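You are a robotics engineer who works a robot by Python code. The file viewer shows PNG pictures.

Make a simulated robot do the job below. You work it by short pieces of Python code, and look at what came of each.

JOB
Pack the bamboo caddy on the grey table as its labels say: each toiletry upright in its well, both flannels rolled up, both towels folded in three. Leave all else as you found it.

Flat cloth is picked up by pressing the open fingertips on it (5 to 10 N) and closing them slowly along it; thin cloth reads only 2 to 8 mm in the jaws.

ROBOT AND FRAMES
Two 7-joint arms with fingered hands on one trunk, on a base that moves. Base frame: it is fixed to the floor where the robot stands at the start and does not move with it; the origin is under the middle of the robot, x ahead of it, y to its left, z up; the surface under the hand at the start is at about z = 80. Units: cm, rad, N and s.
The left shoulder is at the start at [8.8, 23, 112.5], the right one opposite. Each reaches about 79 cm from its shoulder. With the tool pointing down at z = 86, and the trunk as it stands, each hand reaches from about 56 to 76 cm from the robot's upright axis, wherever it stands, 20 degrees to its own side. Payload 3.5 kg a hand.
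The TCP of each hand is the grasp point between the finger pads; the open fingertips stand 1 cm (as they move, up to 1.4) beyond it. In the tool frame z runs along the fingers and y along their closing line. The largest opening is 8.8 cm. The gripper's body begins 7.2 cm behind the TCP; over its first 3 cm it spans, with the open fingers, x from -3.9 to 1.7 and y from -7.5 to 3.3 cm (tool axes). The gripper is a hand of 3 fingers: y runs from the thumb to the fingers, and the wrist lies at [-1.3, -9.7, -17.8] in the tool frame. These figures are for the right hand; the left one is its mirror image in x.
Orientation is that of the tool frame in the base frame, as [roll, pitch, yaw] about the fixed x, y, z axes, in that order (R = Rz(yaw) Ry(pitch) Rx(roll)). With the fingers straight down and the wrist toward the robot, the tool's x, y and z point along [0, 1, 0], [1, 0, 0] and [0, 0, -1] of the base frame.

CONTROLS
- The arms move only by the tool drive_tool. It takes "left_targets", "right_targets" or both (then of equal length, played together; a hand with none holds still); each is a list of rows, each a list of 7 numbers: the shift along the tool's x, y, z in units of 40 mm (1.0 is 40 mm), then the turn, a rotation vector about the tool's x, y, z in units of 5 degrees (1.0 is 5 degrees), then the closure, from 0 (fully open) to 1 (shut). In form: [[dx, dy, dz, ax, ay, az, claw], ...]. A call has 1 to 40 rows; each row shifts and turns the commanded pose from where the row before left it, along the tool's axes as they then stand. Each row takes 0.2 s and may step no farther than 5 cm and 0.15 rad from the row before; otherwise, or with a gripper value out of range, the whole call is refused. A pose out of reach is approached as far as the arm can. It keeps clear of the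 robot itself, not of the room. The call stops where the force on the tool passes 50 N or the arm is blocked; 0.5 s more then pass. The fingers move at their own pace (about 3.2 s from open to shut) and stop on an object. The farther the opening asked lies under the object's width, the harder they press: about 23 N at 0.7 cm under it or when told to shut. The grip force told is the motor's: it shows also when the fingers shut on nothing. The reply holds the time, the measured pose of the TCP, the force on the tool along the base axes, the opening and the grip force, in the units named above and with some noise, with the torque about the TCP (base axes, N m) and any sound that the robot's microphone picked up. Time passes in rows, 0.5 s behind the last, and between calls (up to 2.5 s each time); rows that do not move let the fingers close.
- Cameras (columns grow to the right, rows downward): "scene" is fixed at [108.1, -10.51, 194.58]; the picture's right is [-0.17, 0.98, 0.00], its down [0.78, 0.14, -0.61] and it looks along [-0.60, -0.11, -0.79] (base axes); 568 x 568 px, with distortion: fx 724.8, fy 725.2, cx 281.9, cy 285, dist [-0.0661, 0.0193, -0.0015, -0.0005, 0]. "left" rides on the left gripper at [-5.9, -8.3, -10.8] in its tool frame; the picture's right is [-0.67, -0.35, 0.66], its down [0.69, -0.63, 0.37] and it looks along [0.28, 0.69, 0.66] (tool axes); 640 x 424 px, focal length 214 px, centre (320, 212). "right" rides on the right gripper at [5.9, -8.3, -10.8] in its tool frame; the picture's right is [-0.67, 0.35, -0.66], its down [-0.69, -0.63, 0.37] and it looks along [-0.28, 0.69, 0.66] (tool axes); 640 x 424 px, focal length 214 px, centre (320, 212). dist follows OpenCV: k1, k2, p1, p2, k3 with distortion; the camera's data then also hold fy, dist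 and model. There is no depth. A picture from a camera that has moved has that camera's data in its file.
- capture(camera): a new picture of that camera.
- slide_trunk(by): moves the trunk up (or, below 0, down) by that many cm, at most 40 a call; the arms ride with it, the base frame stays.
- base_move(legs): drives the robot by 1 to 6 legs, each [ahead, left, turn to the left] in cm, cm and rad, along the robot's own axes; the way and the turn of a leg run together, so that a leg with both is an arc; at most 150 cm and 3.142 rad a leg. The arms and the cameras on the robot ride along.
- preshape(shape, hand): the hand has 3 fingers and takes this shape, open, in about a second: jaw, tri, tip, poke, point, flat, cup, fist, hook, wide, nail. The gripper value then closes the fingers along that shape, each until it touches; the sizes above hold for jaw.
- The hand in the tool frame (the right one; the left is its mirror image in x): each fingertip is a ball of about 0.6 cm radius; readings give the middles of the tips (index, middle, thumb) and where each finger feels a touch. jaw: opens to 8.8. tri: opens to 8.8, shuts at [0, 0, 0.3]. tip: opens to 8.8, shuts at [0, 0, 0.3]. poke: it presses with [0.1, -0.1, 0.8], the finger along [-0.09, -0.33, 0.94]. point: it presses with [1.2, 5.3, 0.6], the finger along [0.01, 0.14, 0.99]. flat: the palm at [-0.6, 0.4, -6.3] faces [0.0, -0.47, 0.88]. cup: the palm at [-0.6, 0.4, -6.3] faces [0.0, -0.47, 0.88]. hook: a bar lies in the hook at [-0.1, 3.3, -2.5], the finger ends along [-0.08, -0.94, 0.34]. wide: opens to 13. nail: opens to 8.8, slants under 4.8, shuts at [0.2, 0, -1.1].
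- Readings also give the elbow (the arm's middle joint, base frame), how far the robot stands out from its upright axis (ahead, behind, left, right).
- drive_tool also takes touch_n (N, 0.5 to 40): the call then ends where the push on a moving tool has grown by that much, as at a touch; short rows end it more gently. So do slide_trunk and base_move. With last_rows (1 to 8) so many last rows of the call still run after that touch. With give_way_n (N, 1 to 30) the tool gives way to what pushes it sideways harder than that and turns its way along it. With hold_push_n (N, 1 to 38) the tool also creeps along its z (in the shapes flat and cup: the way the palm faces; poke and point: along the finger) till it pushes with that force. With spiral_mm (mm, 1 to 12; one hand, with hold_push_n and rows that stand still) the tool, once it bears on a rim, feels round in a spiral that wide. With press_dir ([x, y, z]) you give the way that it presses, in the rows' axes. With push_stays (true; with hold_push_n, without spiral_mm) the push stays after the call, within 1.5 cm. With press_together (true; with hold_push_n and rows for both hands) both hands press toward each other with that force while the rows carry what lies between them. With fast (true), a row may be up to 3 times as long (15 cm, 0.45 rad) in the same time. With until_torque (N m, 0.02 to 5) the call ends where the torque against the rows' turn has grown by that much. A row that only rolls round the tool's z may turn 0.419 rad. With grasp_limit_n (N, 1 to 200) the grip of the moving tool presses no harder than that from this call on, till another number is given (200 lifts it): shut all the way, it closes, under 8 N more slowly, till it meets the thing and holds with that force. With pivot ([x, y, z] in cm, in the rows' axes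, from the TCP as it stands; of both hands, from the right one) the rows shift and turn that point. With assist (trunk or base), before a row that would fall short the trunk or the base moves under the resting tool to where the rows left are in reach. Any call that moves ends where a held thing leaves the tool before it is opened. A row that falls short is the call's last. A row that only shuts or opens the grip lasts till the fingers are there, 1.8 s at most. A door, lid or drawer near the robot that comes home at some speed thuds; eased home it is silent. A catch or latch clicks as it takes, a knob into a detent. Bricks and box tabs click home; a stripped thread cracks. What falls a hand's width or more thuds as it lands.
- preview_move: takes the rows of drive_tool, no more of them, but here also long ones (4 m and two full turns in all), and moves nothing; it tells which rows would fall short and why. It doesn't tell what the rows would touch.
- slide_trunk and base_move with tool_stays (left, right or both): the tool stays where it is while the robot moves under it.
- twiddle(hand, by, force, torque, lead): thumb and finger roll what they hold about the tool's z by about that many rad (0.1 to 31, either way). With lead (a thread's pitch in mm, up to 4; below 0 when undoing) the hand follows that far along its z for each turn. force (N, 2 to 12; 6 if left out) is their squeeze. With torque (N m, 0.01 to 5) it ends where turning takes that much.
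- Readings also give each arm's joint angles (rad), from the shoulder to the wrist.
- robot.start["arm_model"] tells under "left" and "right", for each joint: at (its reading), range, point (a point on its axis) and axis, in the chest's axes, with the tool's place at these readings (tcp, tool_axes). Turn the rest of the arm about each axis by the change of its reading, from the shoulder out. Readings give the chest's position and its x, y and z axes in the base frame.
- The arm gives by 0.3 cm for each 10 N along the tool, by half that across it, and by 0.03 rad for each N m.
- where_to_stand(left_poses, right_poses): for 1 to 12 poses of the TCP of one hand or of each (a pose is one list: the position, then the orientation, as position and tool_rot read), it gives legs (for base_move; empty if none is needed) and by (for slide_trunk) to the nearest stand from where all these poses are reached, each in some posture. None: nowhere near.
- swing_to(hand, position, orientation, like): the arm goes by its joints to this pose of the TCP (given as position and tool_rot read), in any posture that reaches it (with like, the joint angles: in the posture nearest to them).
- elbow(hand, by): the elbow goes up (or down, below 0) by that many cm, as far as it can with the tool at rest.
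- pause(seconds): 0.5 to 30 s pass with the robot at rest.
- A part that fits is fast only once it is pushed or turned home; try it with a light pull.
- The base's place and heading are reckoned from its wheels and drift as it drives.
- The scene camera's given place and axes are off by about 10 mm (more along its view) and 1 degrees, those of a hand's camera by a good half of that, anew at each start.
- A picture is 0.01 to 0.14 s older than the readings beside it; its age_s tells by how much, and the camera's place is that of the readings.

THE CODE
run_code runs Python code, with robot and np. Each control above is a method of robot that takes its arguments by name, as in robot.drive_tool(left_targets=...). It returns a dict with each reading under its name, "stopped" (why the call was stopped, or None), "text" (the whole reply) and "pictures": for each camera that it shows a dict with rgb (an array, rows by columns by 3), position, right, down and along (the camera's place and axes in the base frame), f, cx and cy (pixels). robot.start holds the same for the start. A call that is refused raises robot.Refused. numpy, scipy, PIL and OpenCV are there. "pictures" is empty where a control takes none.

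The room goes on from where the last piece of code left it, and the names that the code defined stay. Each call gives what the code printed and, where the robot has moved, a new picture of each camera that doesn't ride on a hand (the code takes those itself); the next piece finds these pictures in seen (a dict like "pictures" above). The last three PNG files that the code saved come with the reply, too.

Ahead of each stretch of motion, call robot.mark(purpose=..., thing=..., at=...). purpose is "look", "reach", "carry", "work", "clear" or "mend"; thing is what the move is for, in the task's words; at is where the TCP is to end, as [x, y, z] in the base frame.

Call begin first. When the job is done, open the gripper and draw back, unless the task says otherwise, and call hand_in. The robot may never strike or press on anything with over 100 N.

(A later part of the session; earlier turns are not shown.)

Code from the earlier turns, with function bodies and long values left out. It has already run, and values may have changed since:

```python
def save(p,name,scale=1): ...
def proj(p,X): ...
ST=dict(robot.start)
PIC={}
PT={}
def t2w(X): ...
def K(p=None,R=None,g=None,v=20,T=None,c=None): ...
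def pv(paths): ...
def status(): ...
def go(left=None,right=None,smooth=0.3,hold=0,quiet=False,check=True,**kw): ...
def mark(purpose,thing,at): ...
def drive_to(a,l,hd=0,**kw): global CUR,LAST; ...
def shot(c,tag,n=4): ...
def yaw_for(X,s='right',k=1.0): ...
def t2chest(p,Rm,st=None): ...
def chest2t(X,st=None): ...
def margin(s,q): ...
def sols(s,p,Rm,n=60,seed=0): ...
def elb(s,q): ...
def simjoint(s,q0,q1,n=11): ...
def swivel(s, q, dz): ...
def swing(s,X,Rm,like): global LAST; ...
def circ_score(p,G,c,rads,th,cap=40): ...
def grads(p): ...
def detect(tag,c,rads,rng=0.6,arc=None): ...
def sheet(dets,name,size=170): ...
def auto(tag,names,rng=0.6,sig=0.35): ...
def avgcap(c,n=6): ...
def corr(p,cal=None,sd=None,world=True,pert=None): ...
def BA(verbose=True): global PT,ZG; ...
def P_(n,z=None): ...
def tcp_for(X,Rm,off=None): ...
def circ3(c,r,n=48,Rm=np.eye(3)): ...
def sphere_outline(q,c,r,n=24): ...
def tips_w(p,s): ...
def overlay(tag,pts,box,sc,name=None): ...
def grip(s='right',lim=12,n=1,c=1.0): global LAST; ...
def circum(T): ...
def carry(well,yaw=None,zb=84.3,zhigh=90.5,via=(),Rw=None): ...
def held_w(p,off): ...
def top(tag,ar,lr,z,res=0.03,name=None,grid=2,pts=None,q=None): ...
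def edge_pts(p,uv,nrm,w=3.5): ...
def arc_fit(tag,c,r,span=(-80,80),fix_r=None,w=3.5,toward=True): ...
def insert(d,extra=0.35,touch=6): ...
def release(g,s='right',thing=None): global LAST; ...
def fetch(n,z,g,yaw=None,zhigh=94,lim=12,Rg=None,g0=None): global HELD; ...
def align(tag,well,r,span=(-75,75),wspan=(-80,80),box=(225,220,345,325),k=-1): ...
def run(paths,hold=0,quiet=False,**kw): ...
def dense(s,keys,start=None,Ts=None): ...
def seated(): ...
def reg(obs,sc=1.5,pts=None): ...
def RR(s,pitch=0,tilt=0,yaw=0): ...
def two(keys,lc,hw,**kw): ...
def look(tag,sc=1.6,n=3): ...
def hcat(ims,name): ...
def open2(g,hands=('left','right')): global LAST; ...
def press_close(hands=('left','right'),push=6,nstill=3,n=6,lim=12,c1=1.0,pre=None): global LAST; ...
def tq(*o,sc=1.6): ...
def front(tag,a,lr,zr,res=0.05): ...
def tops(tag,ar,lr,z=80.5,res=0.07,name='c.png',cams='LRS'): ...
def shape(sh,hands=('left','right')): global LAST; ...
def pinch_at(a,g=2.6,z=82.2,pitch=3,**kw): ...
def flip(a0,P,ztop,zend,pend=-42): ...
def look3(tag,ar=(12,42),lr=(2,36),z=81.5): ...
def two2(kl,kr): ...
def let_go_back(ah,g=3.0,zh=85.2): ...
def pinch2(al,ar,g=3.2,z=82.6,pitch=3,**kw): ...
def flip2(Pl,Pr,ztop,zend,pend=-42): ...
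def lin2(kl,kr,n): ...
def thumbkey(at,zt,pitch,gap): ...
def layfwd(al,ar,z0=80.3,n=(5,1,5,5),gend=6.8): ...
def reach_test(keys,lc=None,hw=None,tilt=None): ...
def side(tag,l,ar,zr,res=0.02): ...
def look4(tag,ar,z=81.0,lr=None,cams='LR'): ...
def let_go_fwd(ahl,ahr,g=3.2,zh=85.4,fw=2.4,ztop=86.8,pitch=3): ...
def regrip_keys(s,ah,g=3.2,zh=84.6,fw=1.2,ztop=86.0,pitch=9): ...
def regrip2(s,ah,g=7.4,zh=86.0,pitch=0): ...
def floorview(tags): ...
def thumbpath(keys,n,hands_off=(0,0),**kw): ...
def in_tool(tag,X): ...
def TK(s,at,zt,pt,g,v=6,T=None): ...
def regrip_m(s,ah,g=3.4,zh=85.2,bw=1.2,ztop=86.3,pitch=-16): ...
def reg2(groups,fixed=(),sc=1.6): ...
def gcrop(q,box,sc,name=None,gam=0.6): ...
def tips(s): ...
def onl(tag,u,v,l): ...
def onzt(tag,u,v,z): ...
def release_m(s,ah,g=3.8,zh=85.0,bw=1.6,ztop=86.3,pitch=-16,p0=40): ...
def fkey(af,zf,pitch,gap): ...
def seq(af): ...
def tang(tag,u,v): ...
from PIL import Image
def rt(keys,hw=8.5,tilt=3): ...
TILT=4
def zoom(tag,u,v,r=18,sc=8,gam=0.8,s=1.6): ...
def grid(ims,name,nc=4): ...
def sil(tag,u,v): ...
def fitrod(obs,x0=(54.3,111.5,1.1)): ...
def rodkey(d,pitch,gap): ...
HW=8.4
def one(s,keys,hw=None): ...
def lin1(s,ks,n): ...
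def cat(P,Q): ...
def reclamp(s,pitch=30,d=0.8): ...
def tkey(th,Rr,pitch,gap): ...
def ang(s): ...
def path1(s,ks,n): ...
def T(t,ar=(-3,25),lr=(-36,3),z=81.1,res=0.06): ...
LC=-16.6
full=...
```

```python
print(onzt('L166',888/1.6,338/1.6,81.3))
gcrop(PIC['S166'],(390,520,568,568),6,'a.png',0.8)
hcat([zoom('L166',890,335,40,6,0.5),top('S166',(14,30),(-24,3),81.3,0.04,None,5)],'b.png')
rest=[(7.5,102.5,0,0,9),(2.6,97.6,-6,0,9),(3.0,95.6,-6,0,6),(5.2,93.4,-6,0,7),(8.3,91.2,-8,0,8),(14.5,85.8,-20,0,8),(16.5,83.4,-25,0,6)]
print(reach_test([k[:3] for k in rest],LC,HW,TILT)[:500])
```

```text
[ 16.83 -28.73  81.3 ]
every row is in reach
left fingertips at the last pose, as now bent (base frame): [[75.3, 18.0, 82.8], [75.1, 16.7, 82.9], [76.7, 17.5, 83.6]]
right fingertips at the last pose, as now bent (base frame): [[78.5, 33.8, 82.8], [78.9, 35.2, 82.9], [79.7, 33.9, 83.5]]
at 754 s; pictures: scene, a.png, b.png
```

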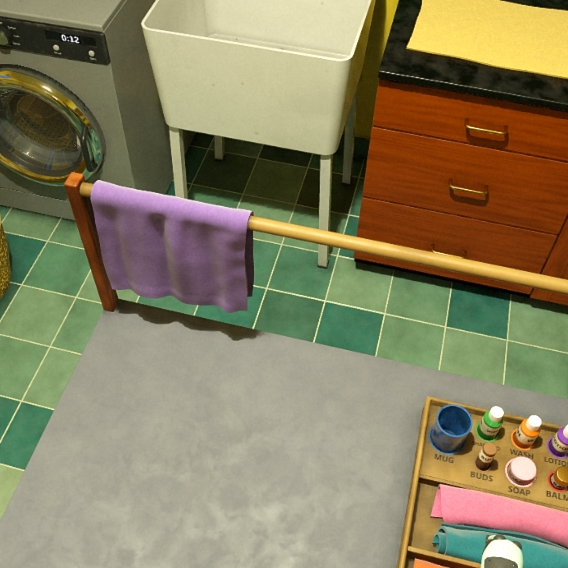

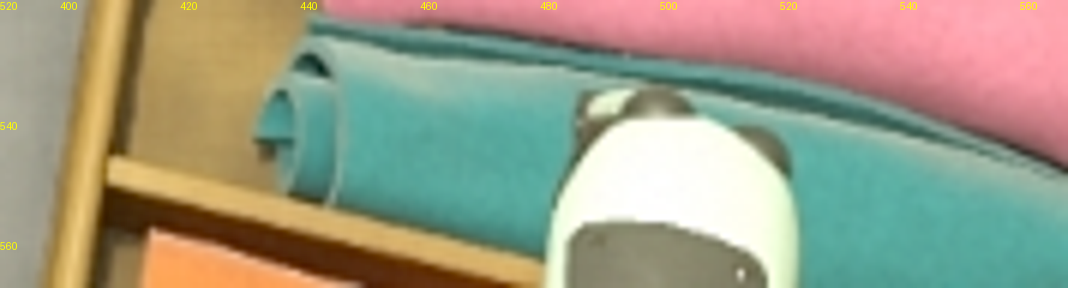

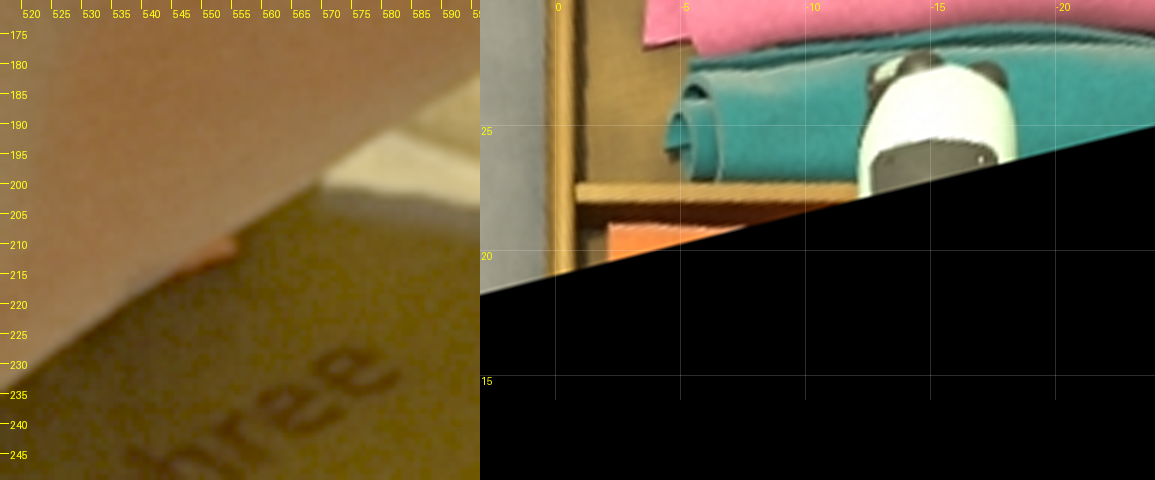

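```python
shot('left','L167',8);shot('right','R167',8)
hcat([zoom('L167',880,338,18,14,0.5),zoom('R167',380,520,45,5.6,0.5)],'a.png')
for z in(81.3,82,83,85,90): print(z,onzt('L167',555.5,211,z))
print((proj(corr(PIC['R167']),t2w([16.8,-28.7,81.3]))[0]))
```

```text
81.3 [ 16.82 -28.79  81.3 ]
82 [ 16.53 -28.49  82.  ]
83 [ 16.12 -28.06  83.  ]
85 [ 15.3  -27.21  85.  ]
90 [ 13.23 -25.07  90.  ]
[225.46 321.4 ]
at 754 s; pictures: a.png
```

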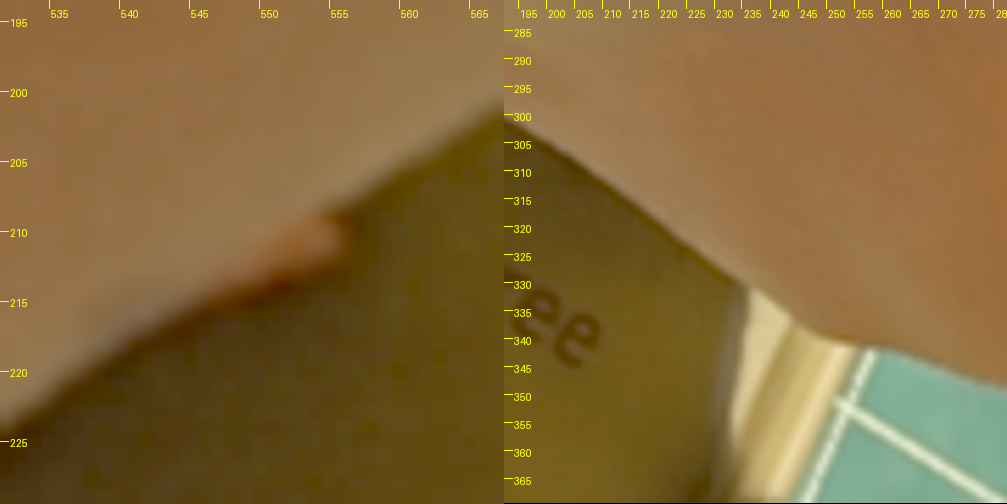

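```python
def two3(keys):
    return {s:[K([k[0],k[4]+sg*HW,k[1]],RR(s,k[2],TILT),g=0,v=k[3]) for k in keys] for s,sg in(('left',1),('right',-1))}
rest=[(8.0,103.0,0,9,-16.2),(3.8,98.2,-6,9,-15.7),(4.0,95.7,-6,6,-15.6),(5.8,93.4,-6,6,-15.6),(9.2,91.1,-9,8,-15.6),(15.3,86.6,-20,8,-15.6),(17.4,84.6,-26,6,-15.6)]
mark('work','orange towel',(17.4,-15.6+HW,84.6))
go(**two3(rest),smooth=0.3)
LC=-15.6
for s in('left','right'): print(s,tips(s))
look('168',n=3);tops('168',(-2,26),(-35,2),82.0,res=0.06,cams='LRS')
```

```text
left [17.49 -7.18 84.63] z [-0.44 -0.07 -0.9 ] y [ 0.9   0.   -0.44] F [ 0.26 -0.76  3.4 ] gap 0.56 grip 15.1 elbow [  0.21  17.66 113.7 ]
  right [ 17.52 -24.04  84.64] z [-0.43  0.07 -0.9 ] y [ 0.9  -0.   -0.44] F [-2.55  0.5   3.9 ] gap 0.42 grip 15.4 elbow [  0.35 -50.16 109.9 ]
  t 759.0 stopped None robot [-36.46 -16.14   0.  ] trunk [-19.4, 26.1] {'left_touch': [None, [1.12, 3.13, -1.29], None], 'right_touch': [None, [-1.06, 3.02, -1.21], None]}
left [[18.03 -7.51 83.96]
 [17.85 -6.17 84.32]
 [16.75 -7.26 84.84]]
right [[ 18.1  -23.65  84.09]
 [ 17.82 -25.07  84.12]
 [ 16.79 -23.95  84.77]]
at 759 s; pictures: scene, a.png, b.png, c.png
```

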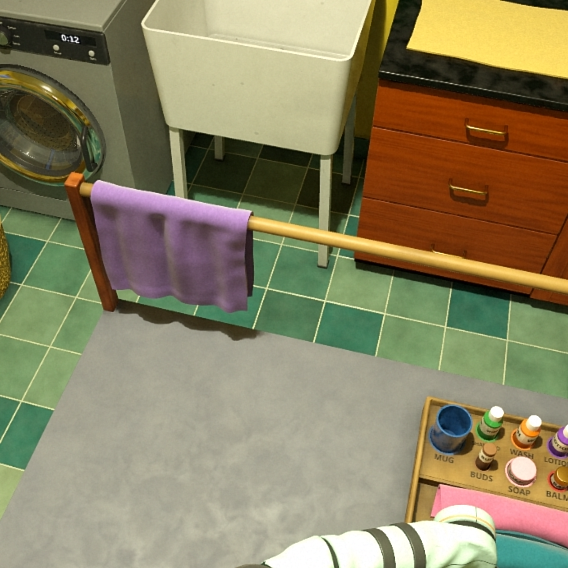

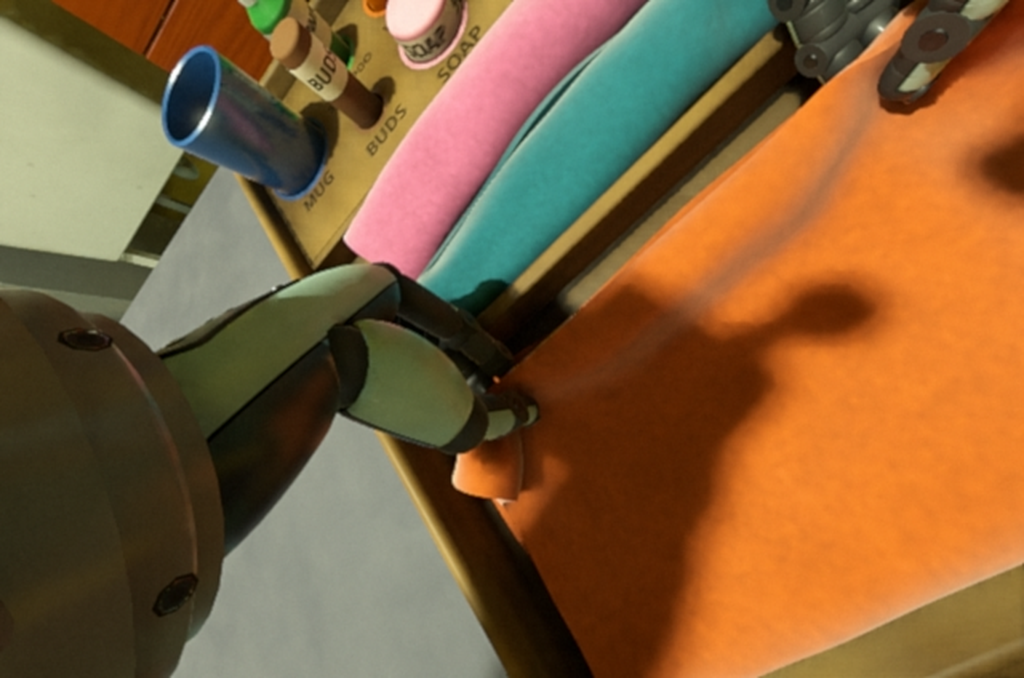

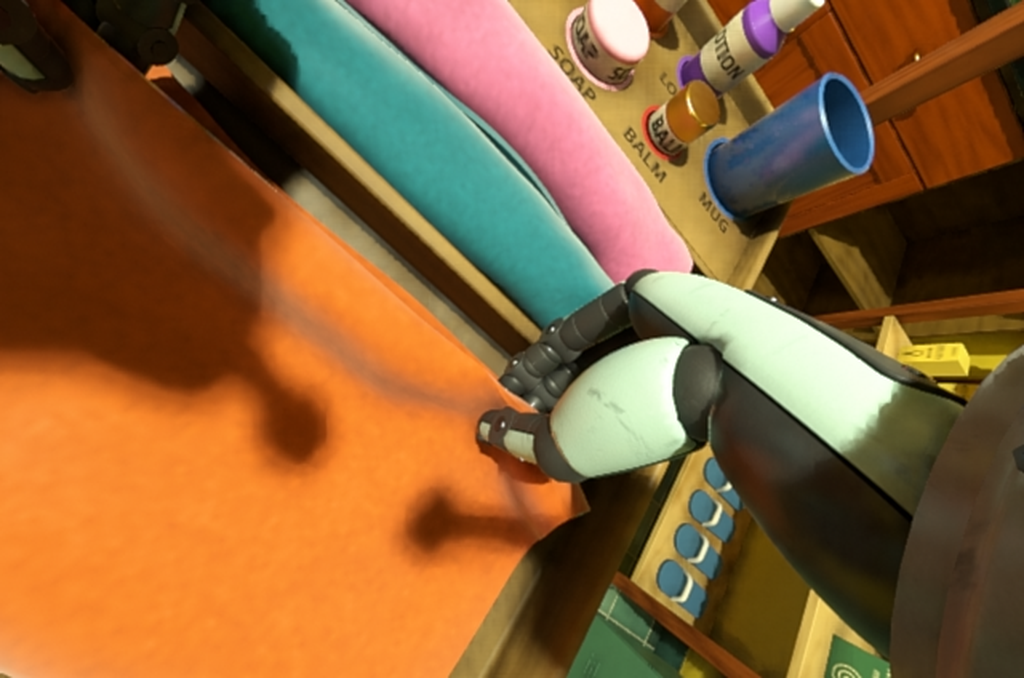

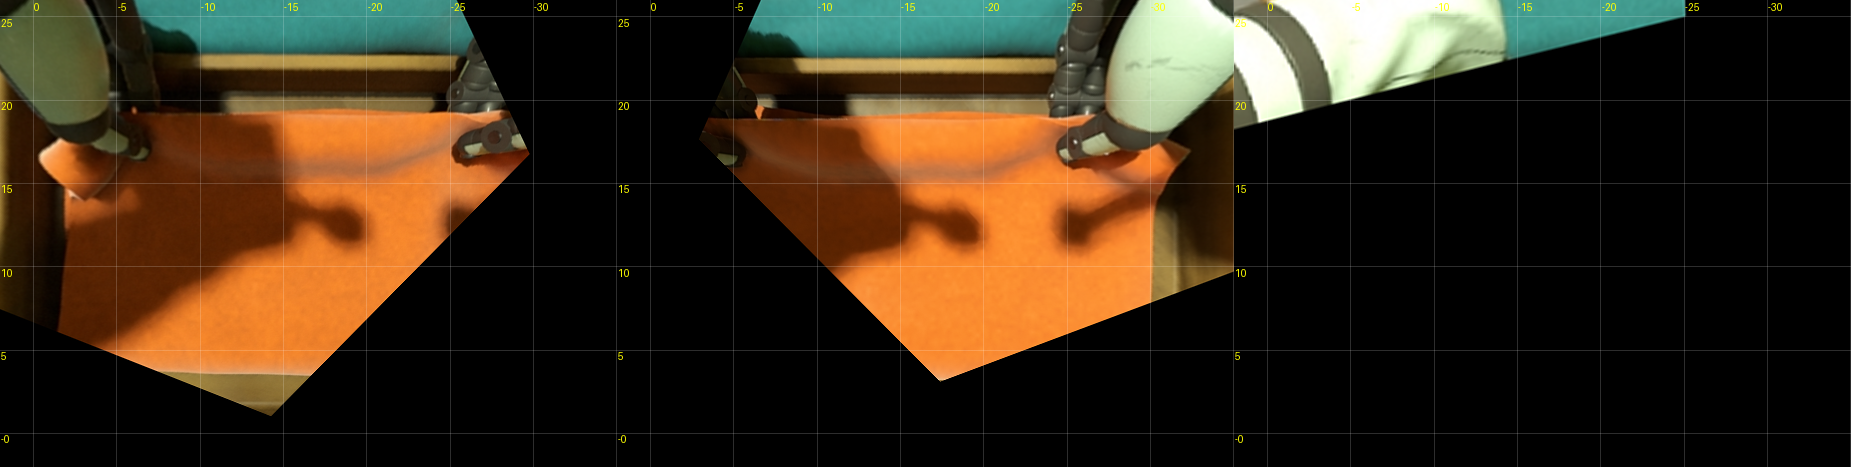

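```python
mark('clear','orange towel',(17,LC+HW,93))
for s in('left','right'): ST.pop(s+'_touch',None)
ks=[fkey(18.0,84.45,-26,2.4),fkey(19.0,85.0,-28,3.0),fkey(20.6,86.0,-28,3.4),fkey(21.3,88.5,-20,3.8),(17,93,0,4.2)]
P=lin2(ks,ks,[5,2,2,3,4]);print(pv(P)['text'][:25])
run(P,hold=1)
look('169',n=3);tops('169',(-2,26),(-35,2),82.5,res=0.06,cams='LRS')
```

```text
every row is in reach
lef
  left [17.02 -7.27 92.98] z [ 0.   -0.07 -1.  ] y [1. 0. 0.] F [-0.7  -1.57 -0.4 ] gap 4.09 grip 0.0 elbow [ -2.15  21.26 119.2 ]
  right [ 17.12 -23.97  93.05] z [ 0.01  0.07 -1.  ] y [ 1.   -0.    0.01] F [0.06 0.73 0.2 ] gap 4.12 grip 0.0 elbow [ -1.25 -53.85 114.39]
  t 762.9 stopped None robot [-36.46 -16.14   0.  ] trunk [-19.4, 26.1] {}
at 763 s; pictures: scene, a.png, b.png, c.png
```

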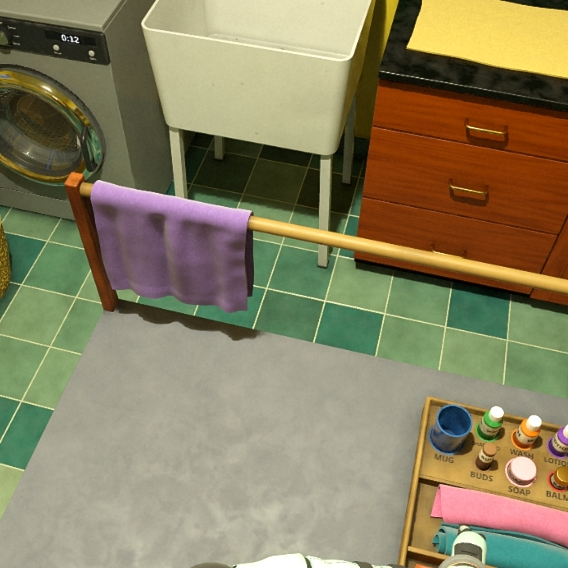

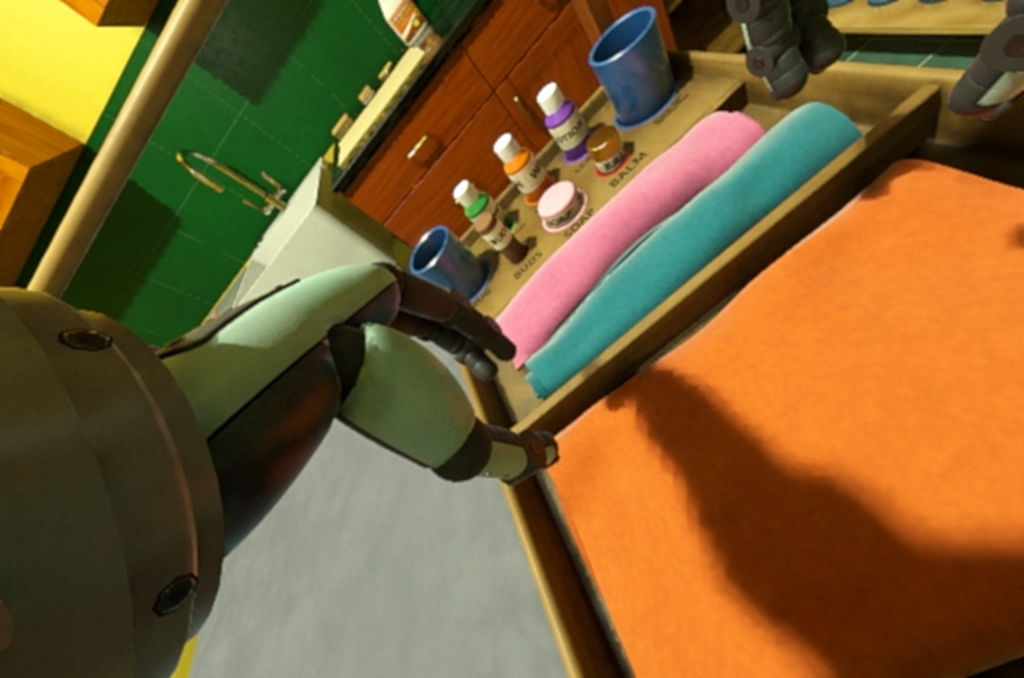

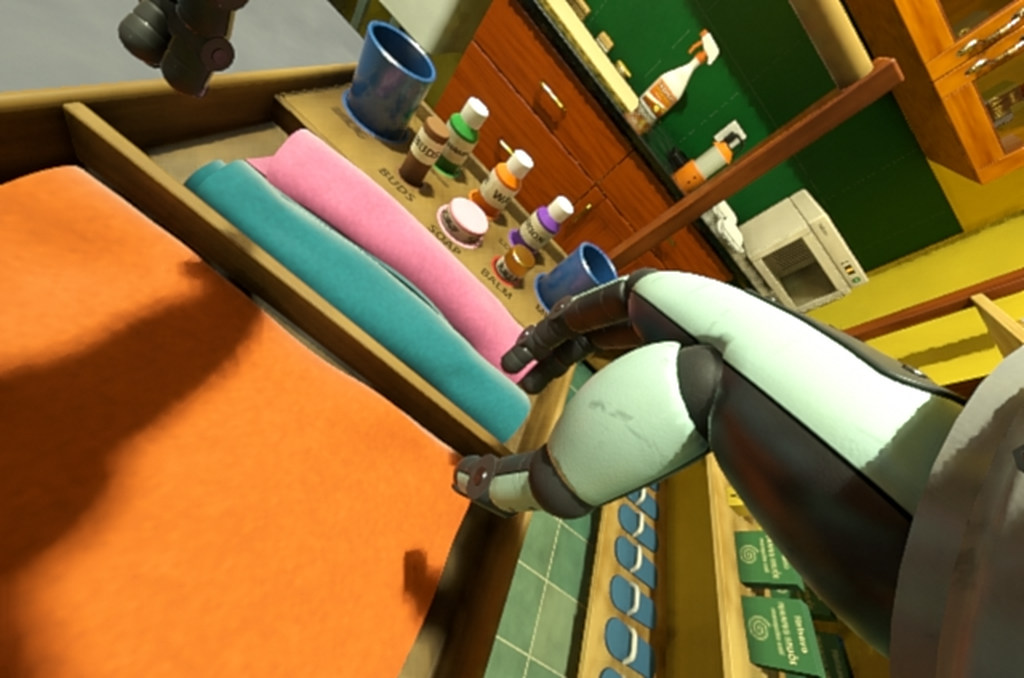

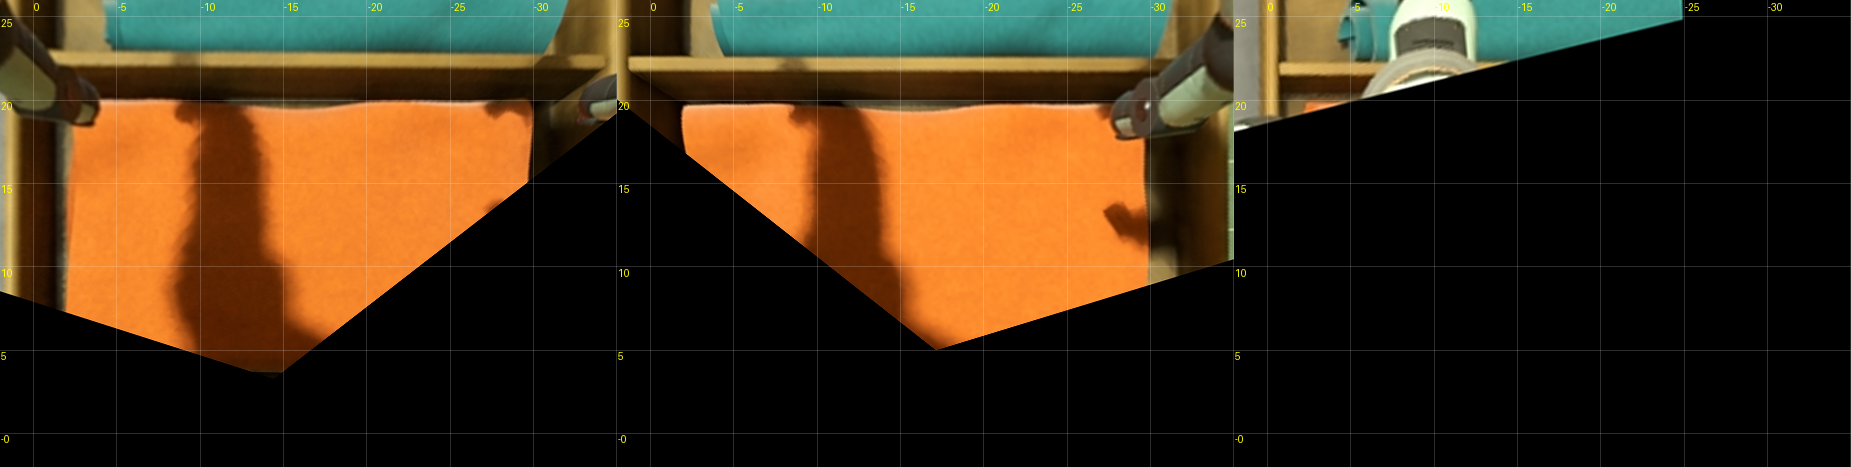

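```python
THING='purple towel'
mark('reach','purple towel',(53.75,46+8.3,112.65))
drive_to(-36.0,9.0)
look('170',n=4)
```

```text
[[0.5, 25.14, -0.0029]]
  left [17.56 17.5  93.01] z [ 0.   -0.07 -1.  ] y [ 1. -0.  0.] F [ 1.37 -0.74  0.9 ] gap 4.09 grip 0.1 elbow [ -1.53  45.97 119.2 ]
  right [17.59  0.71 93.11] z [ 0.01  0.07 -1.  ] y [ 1.   -0.01  0.01] F [-0.33  0.65  1.9 ] gap 4.12 grip 0.1 elbow [ -0.95 -29.1  114.5 ]
  t 765.1 stopped None robot [-35.81   7.94  -0.01] trunk [-19.3, 26.1] {}
at 765 s; pictures: scene, a.png, b.png
```

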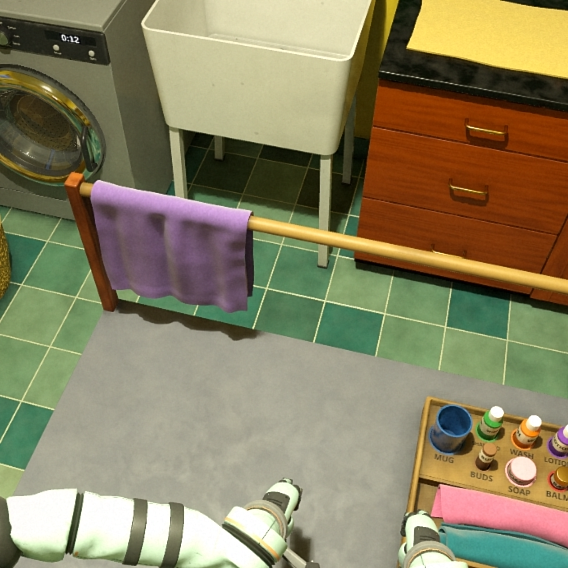

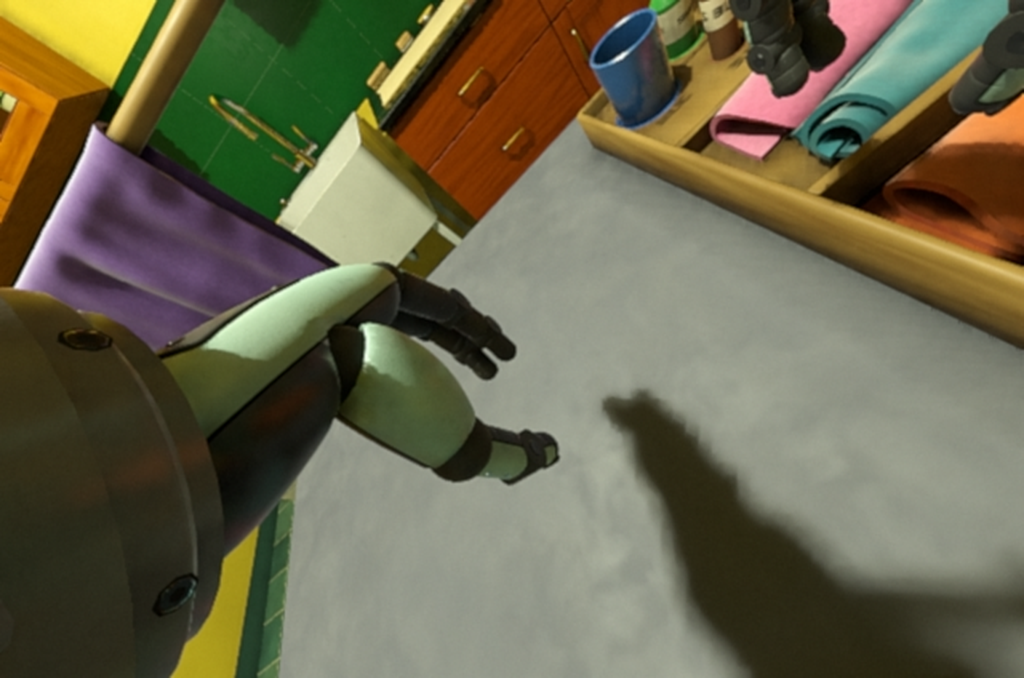

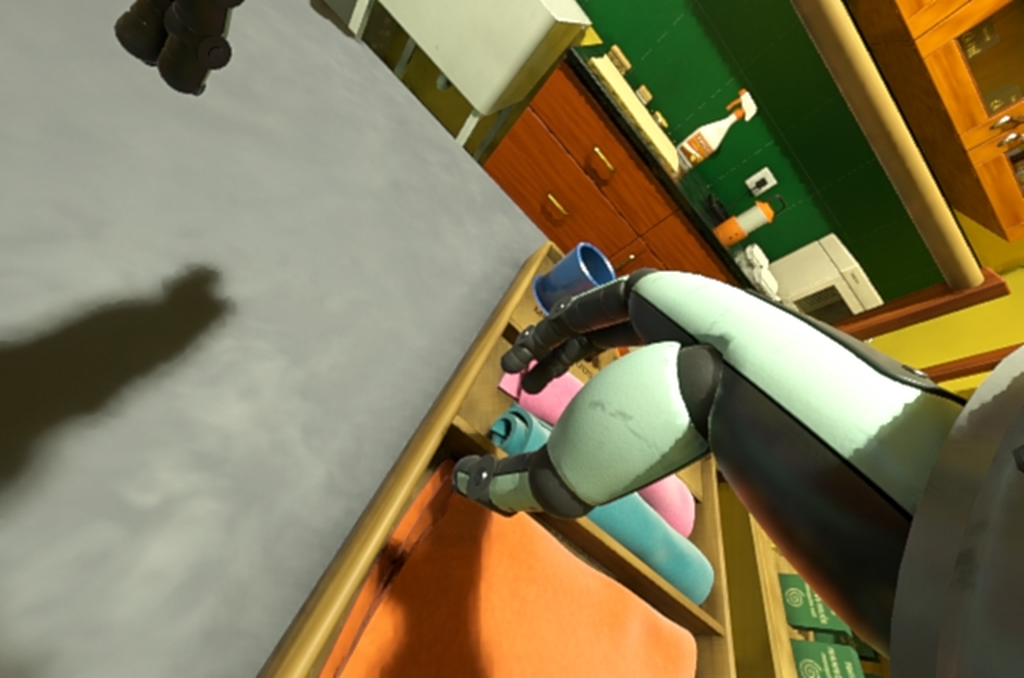

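```python
shot('right','R171',10);shot('left','L171',10)
gcrop(PIC['R171'],(180,270,320,424),6.5,'a.png',0.55)
gcrop(PIC['L171'],(520,60,640,180),8,'b.png',0.5)
im=side('R171',-2.0,(4,22),(80,86),0.015);a=np.asarray(im).astype(float)/255
im2=side('L171',-2.0,(4,22),(80,86),0.015);b=np.asarray(im2).astype(float)/255
Image.fromarray((np.vstack([a,b])**0.55*255).astype(np.uint8)).save('c.png')
```

```text
at 765 s; pictures: a.png, b.png, c.png
```

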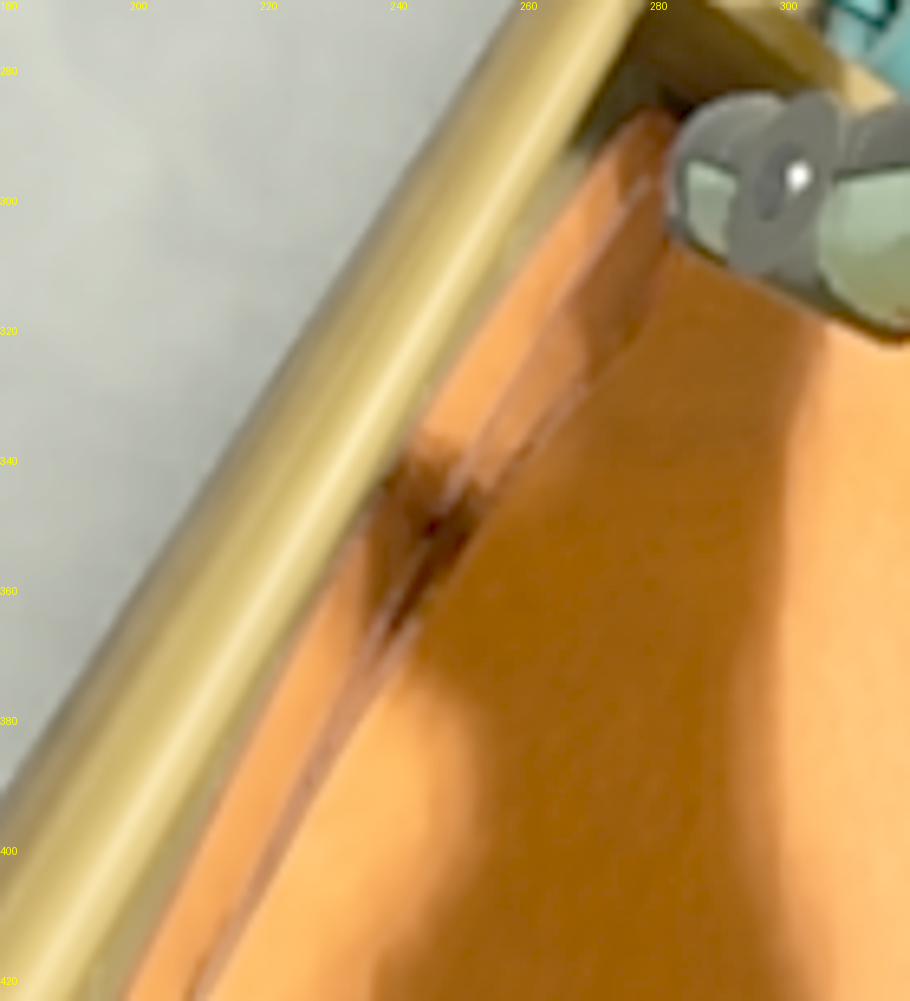

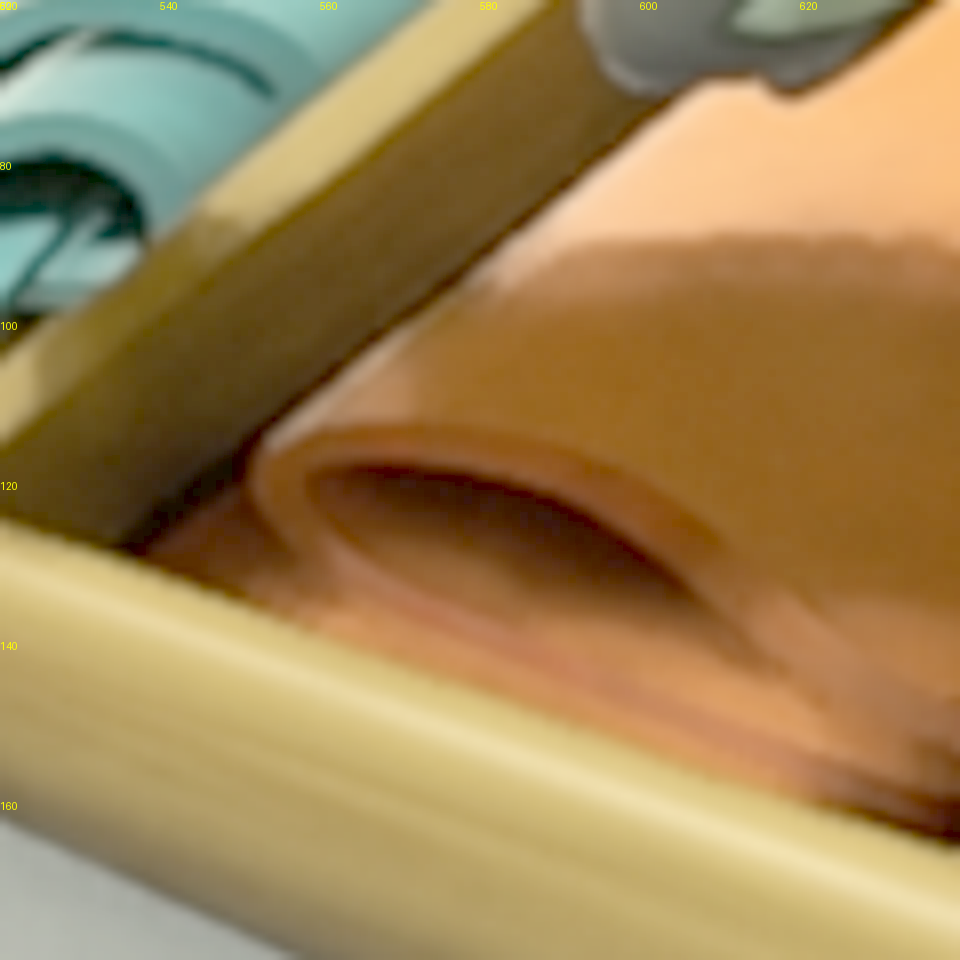

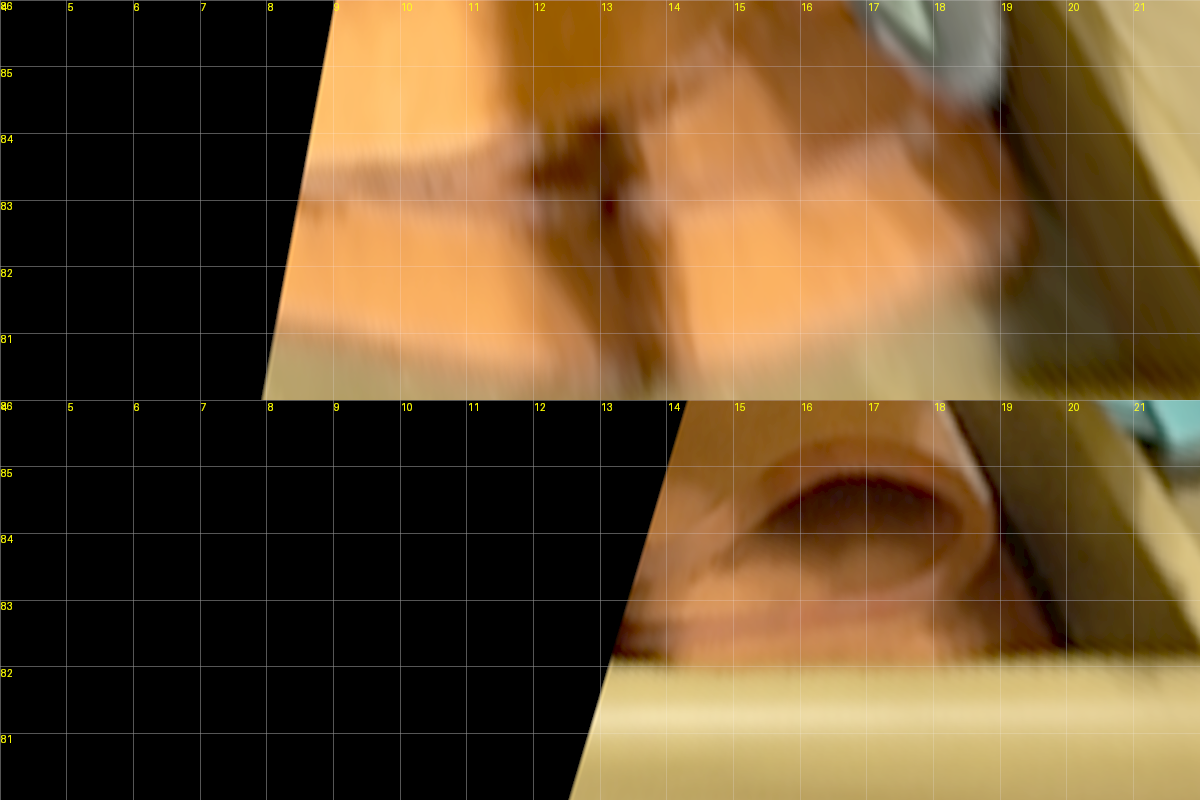

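```python
LC=46.0;HW=8.3;TILT=4
mark('reach','purple towel',(55.9,LC+HW,115.3))
drive_to(-27.0,LC+0.6)
look('172',n=2)
go(**two([(34,107,20,3.0,22),(44,118,36,3.0,22)],LC,HW,tilt=TILT),smooth=0.4)
look('173')
for t in('L173','R173','L172','R172'):
    print(t,{n:np.round((proj(corr(PIC[t]),PT[n])[0]+.5)*1.6-.5) for n in PT if n in('cadNR','postR','postL')})
```

```text
[[8.71, 38.69, 0.0051]]
  left [26.14 55.97 93.01] z [ 0.   -0.07 -1.  ] y [ 1. -0.  0.] F [ 0.82 -0.55 -0.5 ] gap 4.09 grip 0.1 elbow [  7.02  84.43 119.2 ]
  right [26.22 39.19 93.09] z [ 0.    0.07 -1.  ] y [ 1.   -0.01  0.  ] F [ 0.04 -1.22  1.6 ] gap 4.12 grip 0.0 elbow [  7.72   9.28 114.4 ]
  t 768.1 stopped None robot [-27.23  46.66   0.  ] trunk [-19.3, 26.1] {}
  left [ 43.95  54.11 118.08] z [ 0.58 -0.07 -0.81] y [ 0.81 -0.    0.58] F [-0.66 -1.77 -0.2 ] gap 2.83 grip 0.2 elbow [  7.58  79.13 124.4 ]
  right [ 44.    37.57 118.08] z [ 0.59  0.07 -0.81] y [ 0.81 -0.    0.59] F [-2.33  0.45 -0.5 ] gap 2.8 grip 0.2 elbow [  8.34  12.77 120.5 ]
  t 770.5 stopped None robot [-27.24  46.64   0.  ] trunk [-19.3, 26.1] {}
L173 {'cadNR': array([2510.,  -16.]), 'postR': array([493., 432.]), 'postL': array([ 5721., -4116.])}
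R173 {'cadNR': array([535., 890.]), 'postR': array([111., 101.]), 'postL': array([885., 742.])}
L172 {'cadNR': array([1080., -340.]), 'postR': array([86., 18.]), 'postL': array([-9156., 20027.])}
R172 {'cadNR': array([734., 482.]), 'postR': array([ 663., -595.]), 'postL': array([1169.,  556.])}
at 770 s; pictures: scene, a.png, b.png
```

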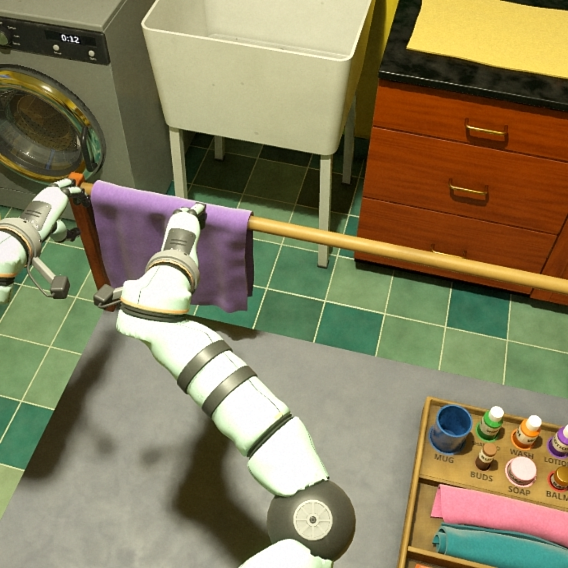

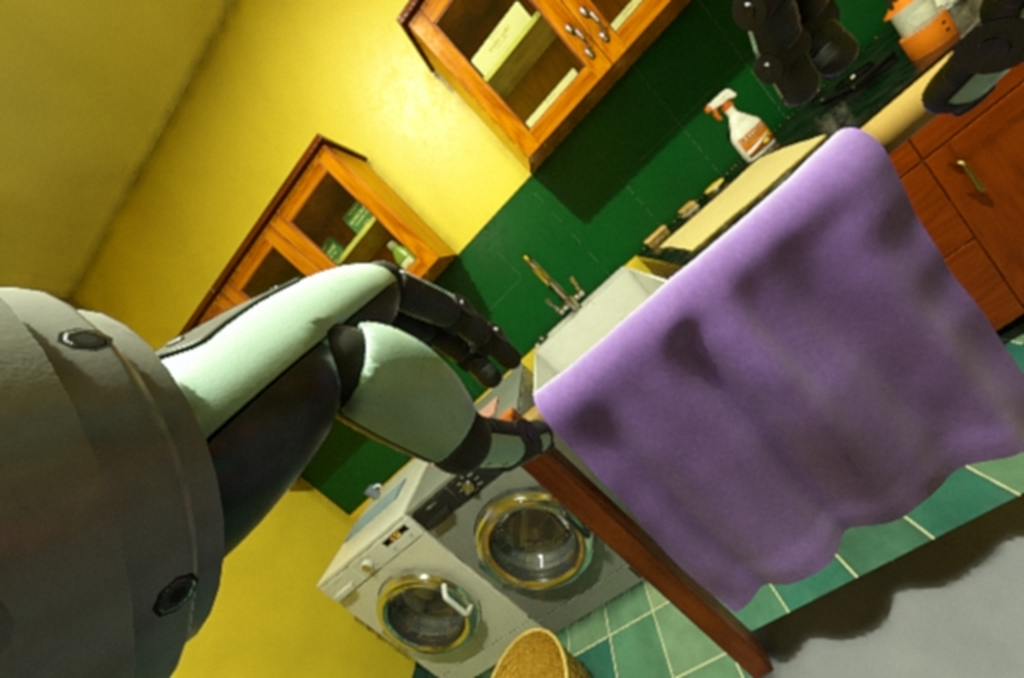

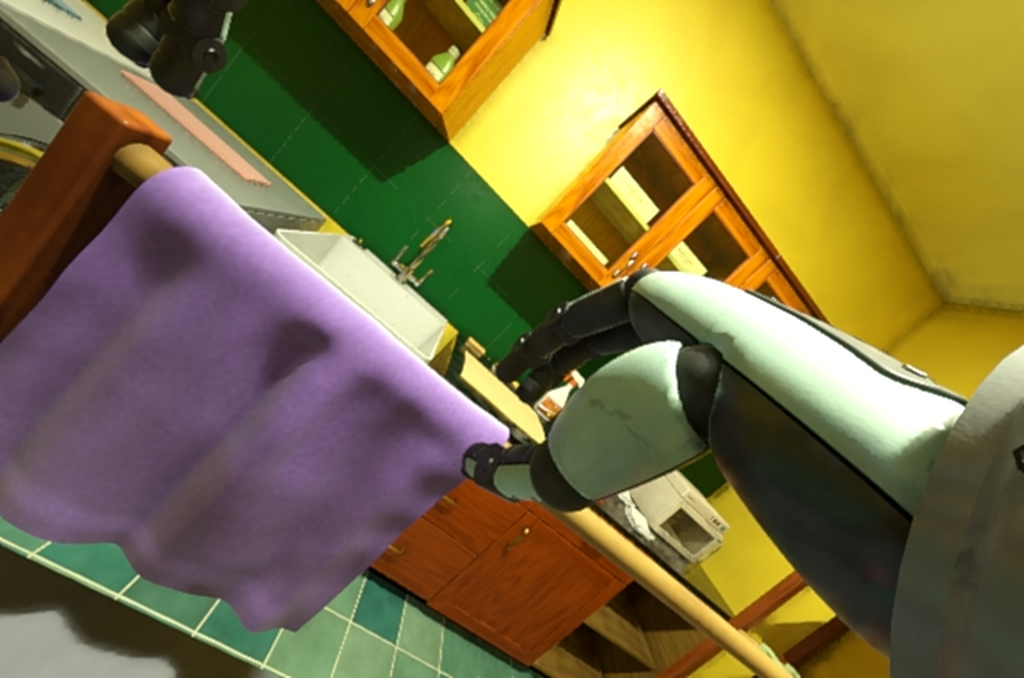

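```python
grid([zoom('R173',128,130,30,6),zoom('L173',890,115,30,6),zoom('L173',735,605,20,9),zoom('R173',297,628,20,9),zoom('S151',111,290,20,9),zoom('R173',610,545,30,6),zoom('R173',720,635,30,6),zoom('L173',770,665,20,9)],'a.png')
save(PIC['L172'],'b.png',1.6);save(PIC['R172'],'c.png',1.6)
```

```text
at 770 s; pictures: a.png, b.png, c.png
```

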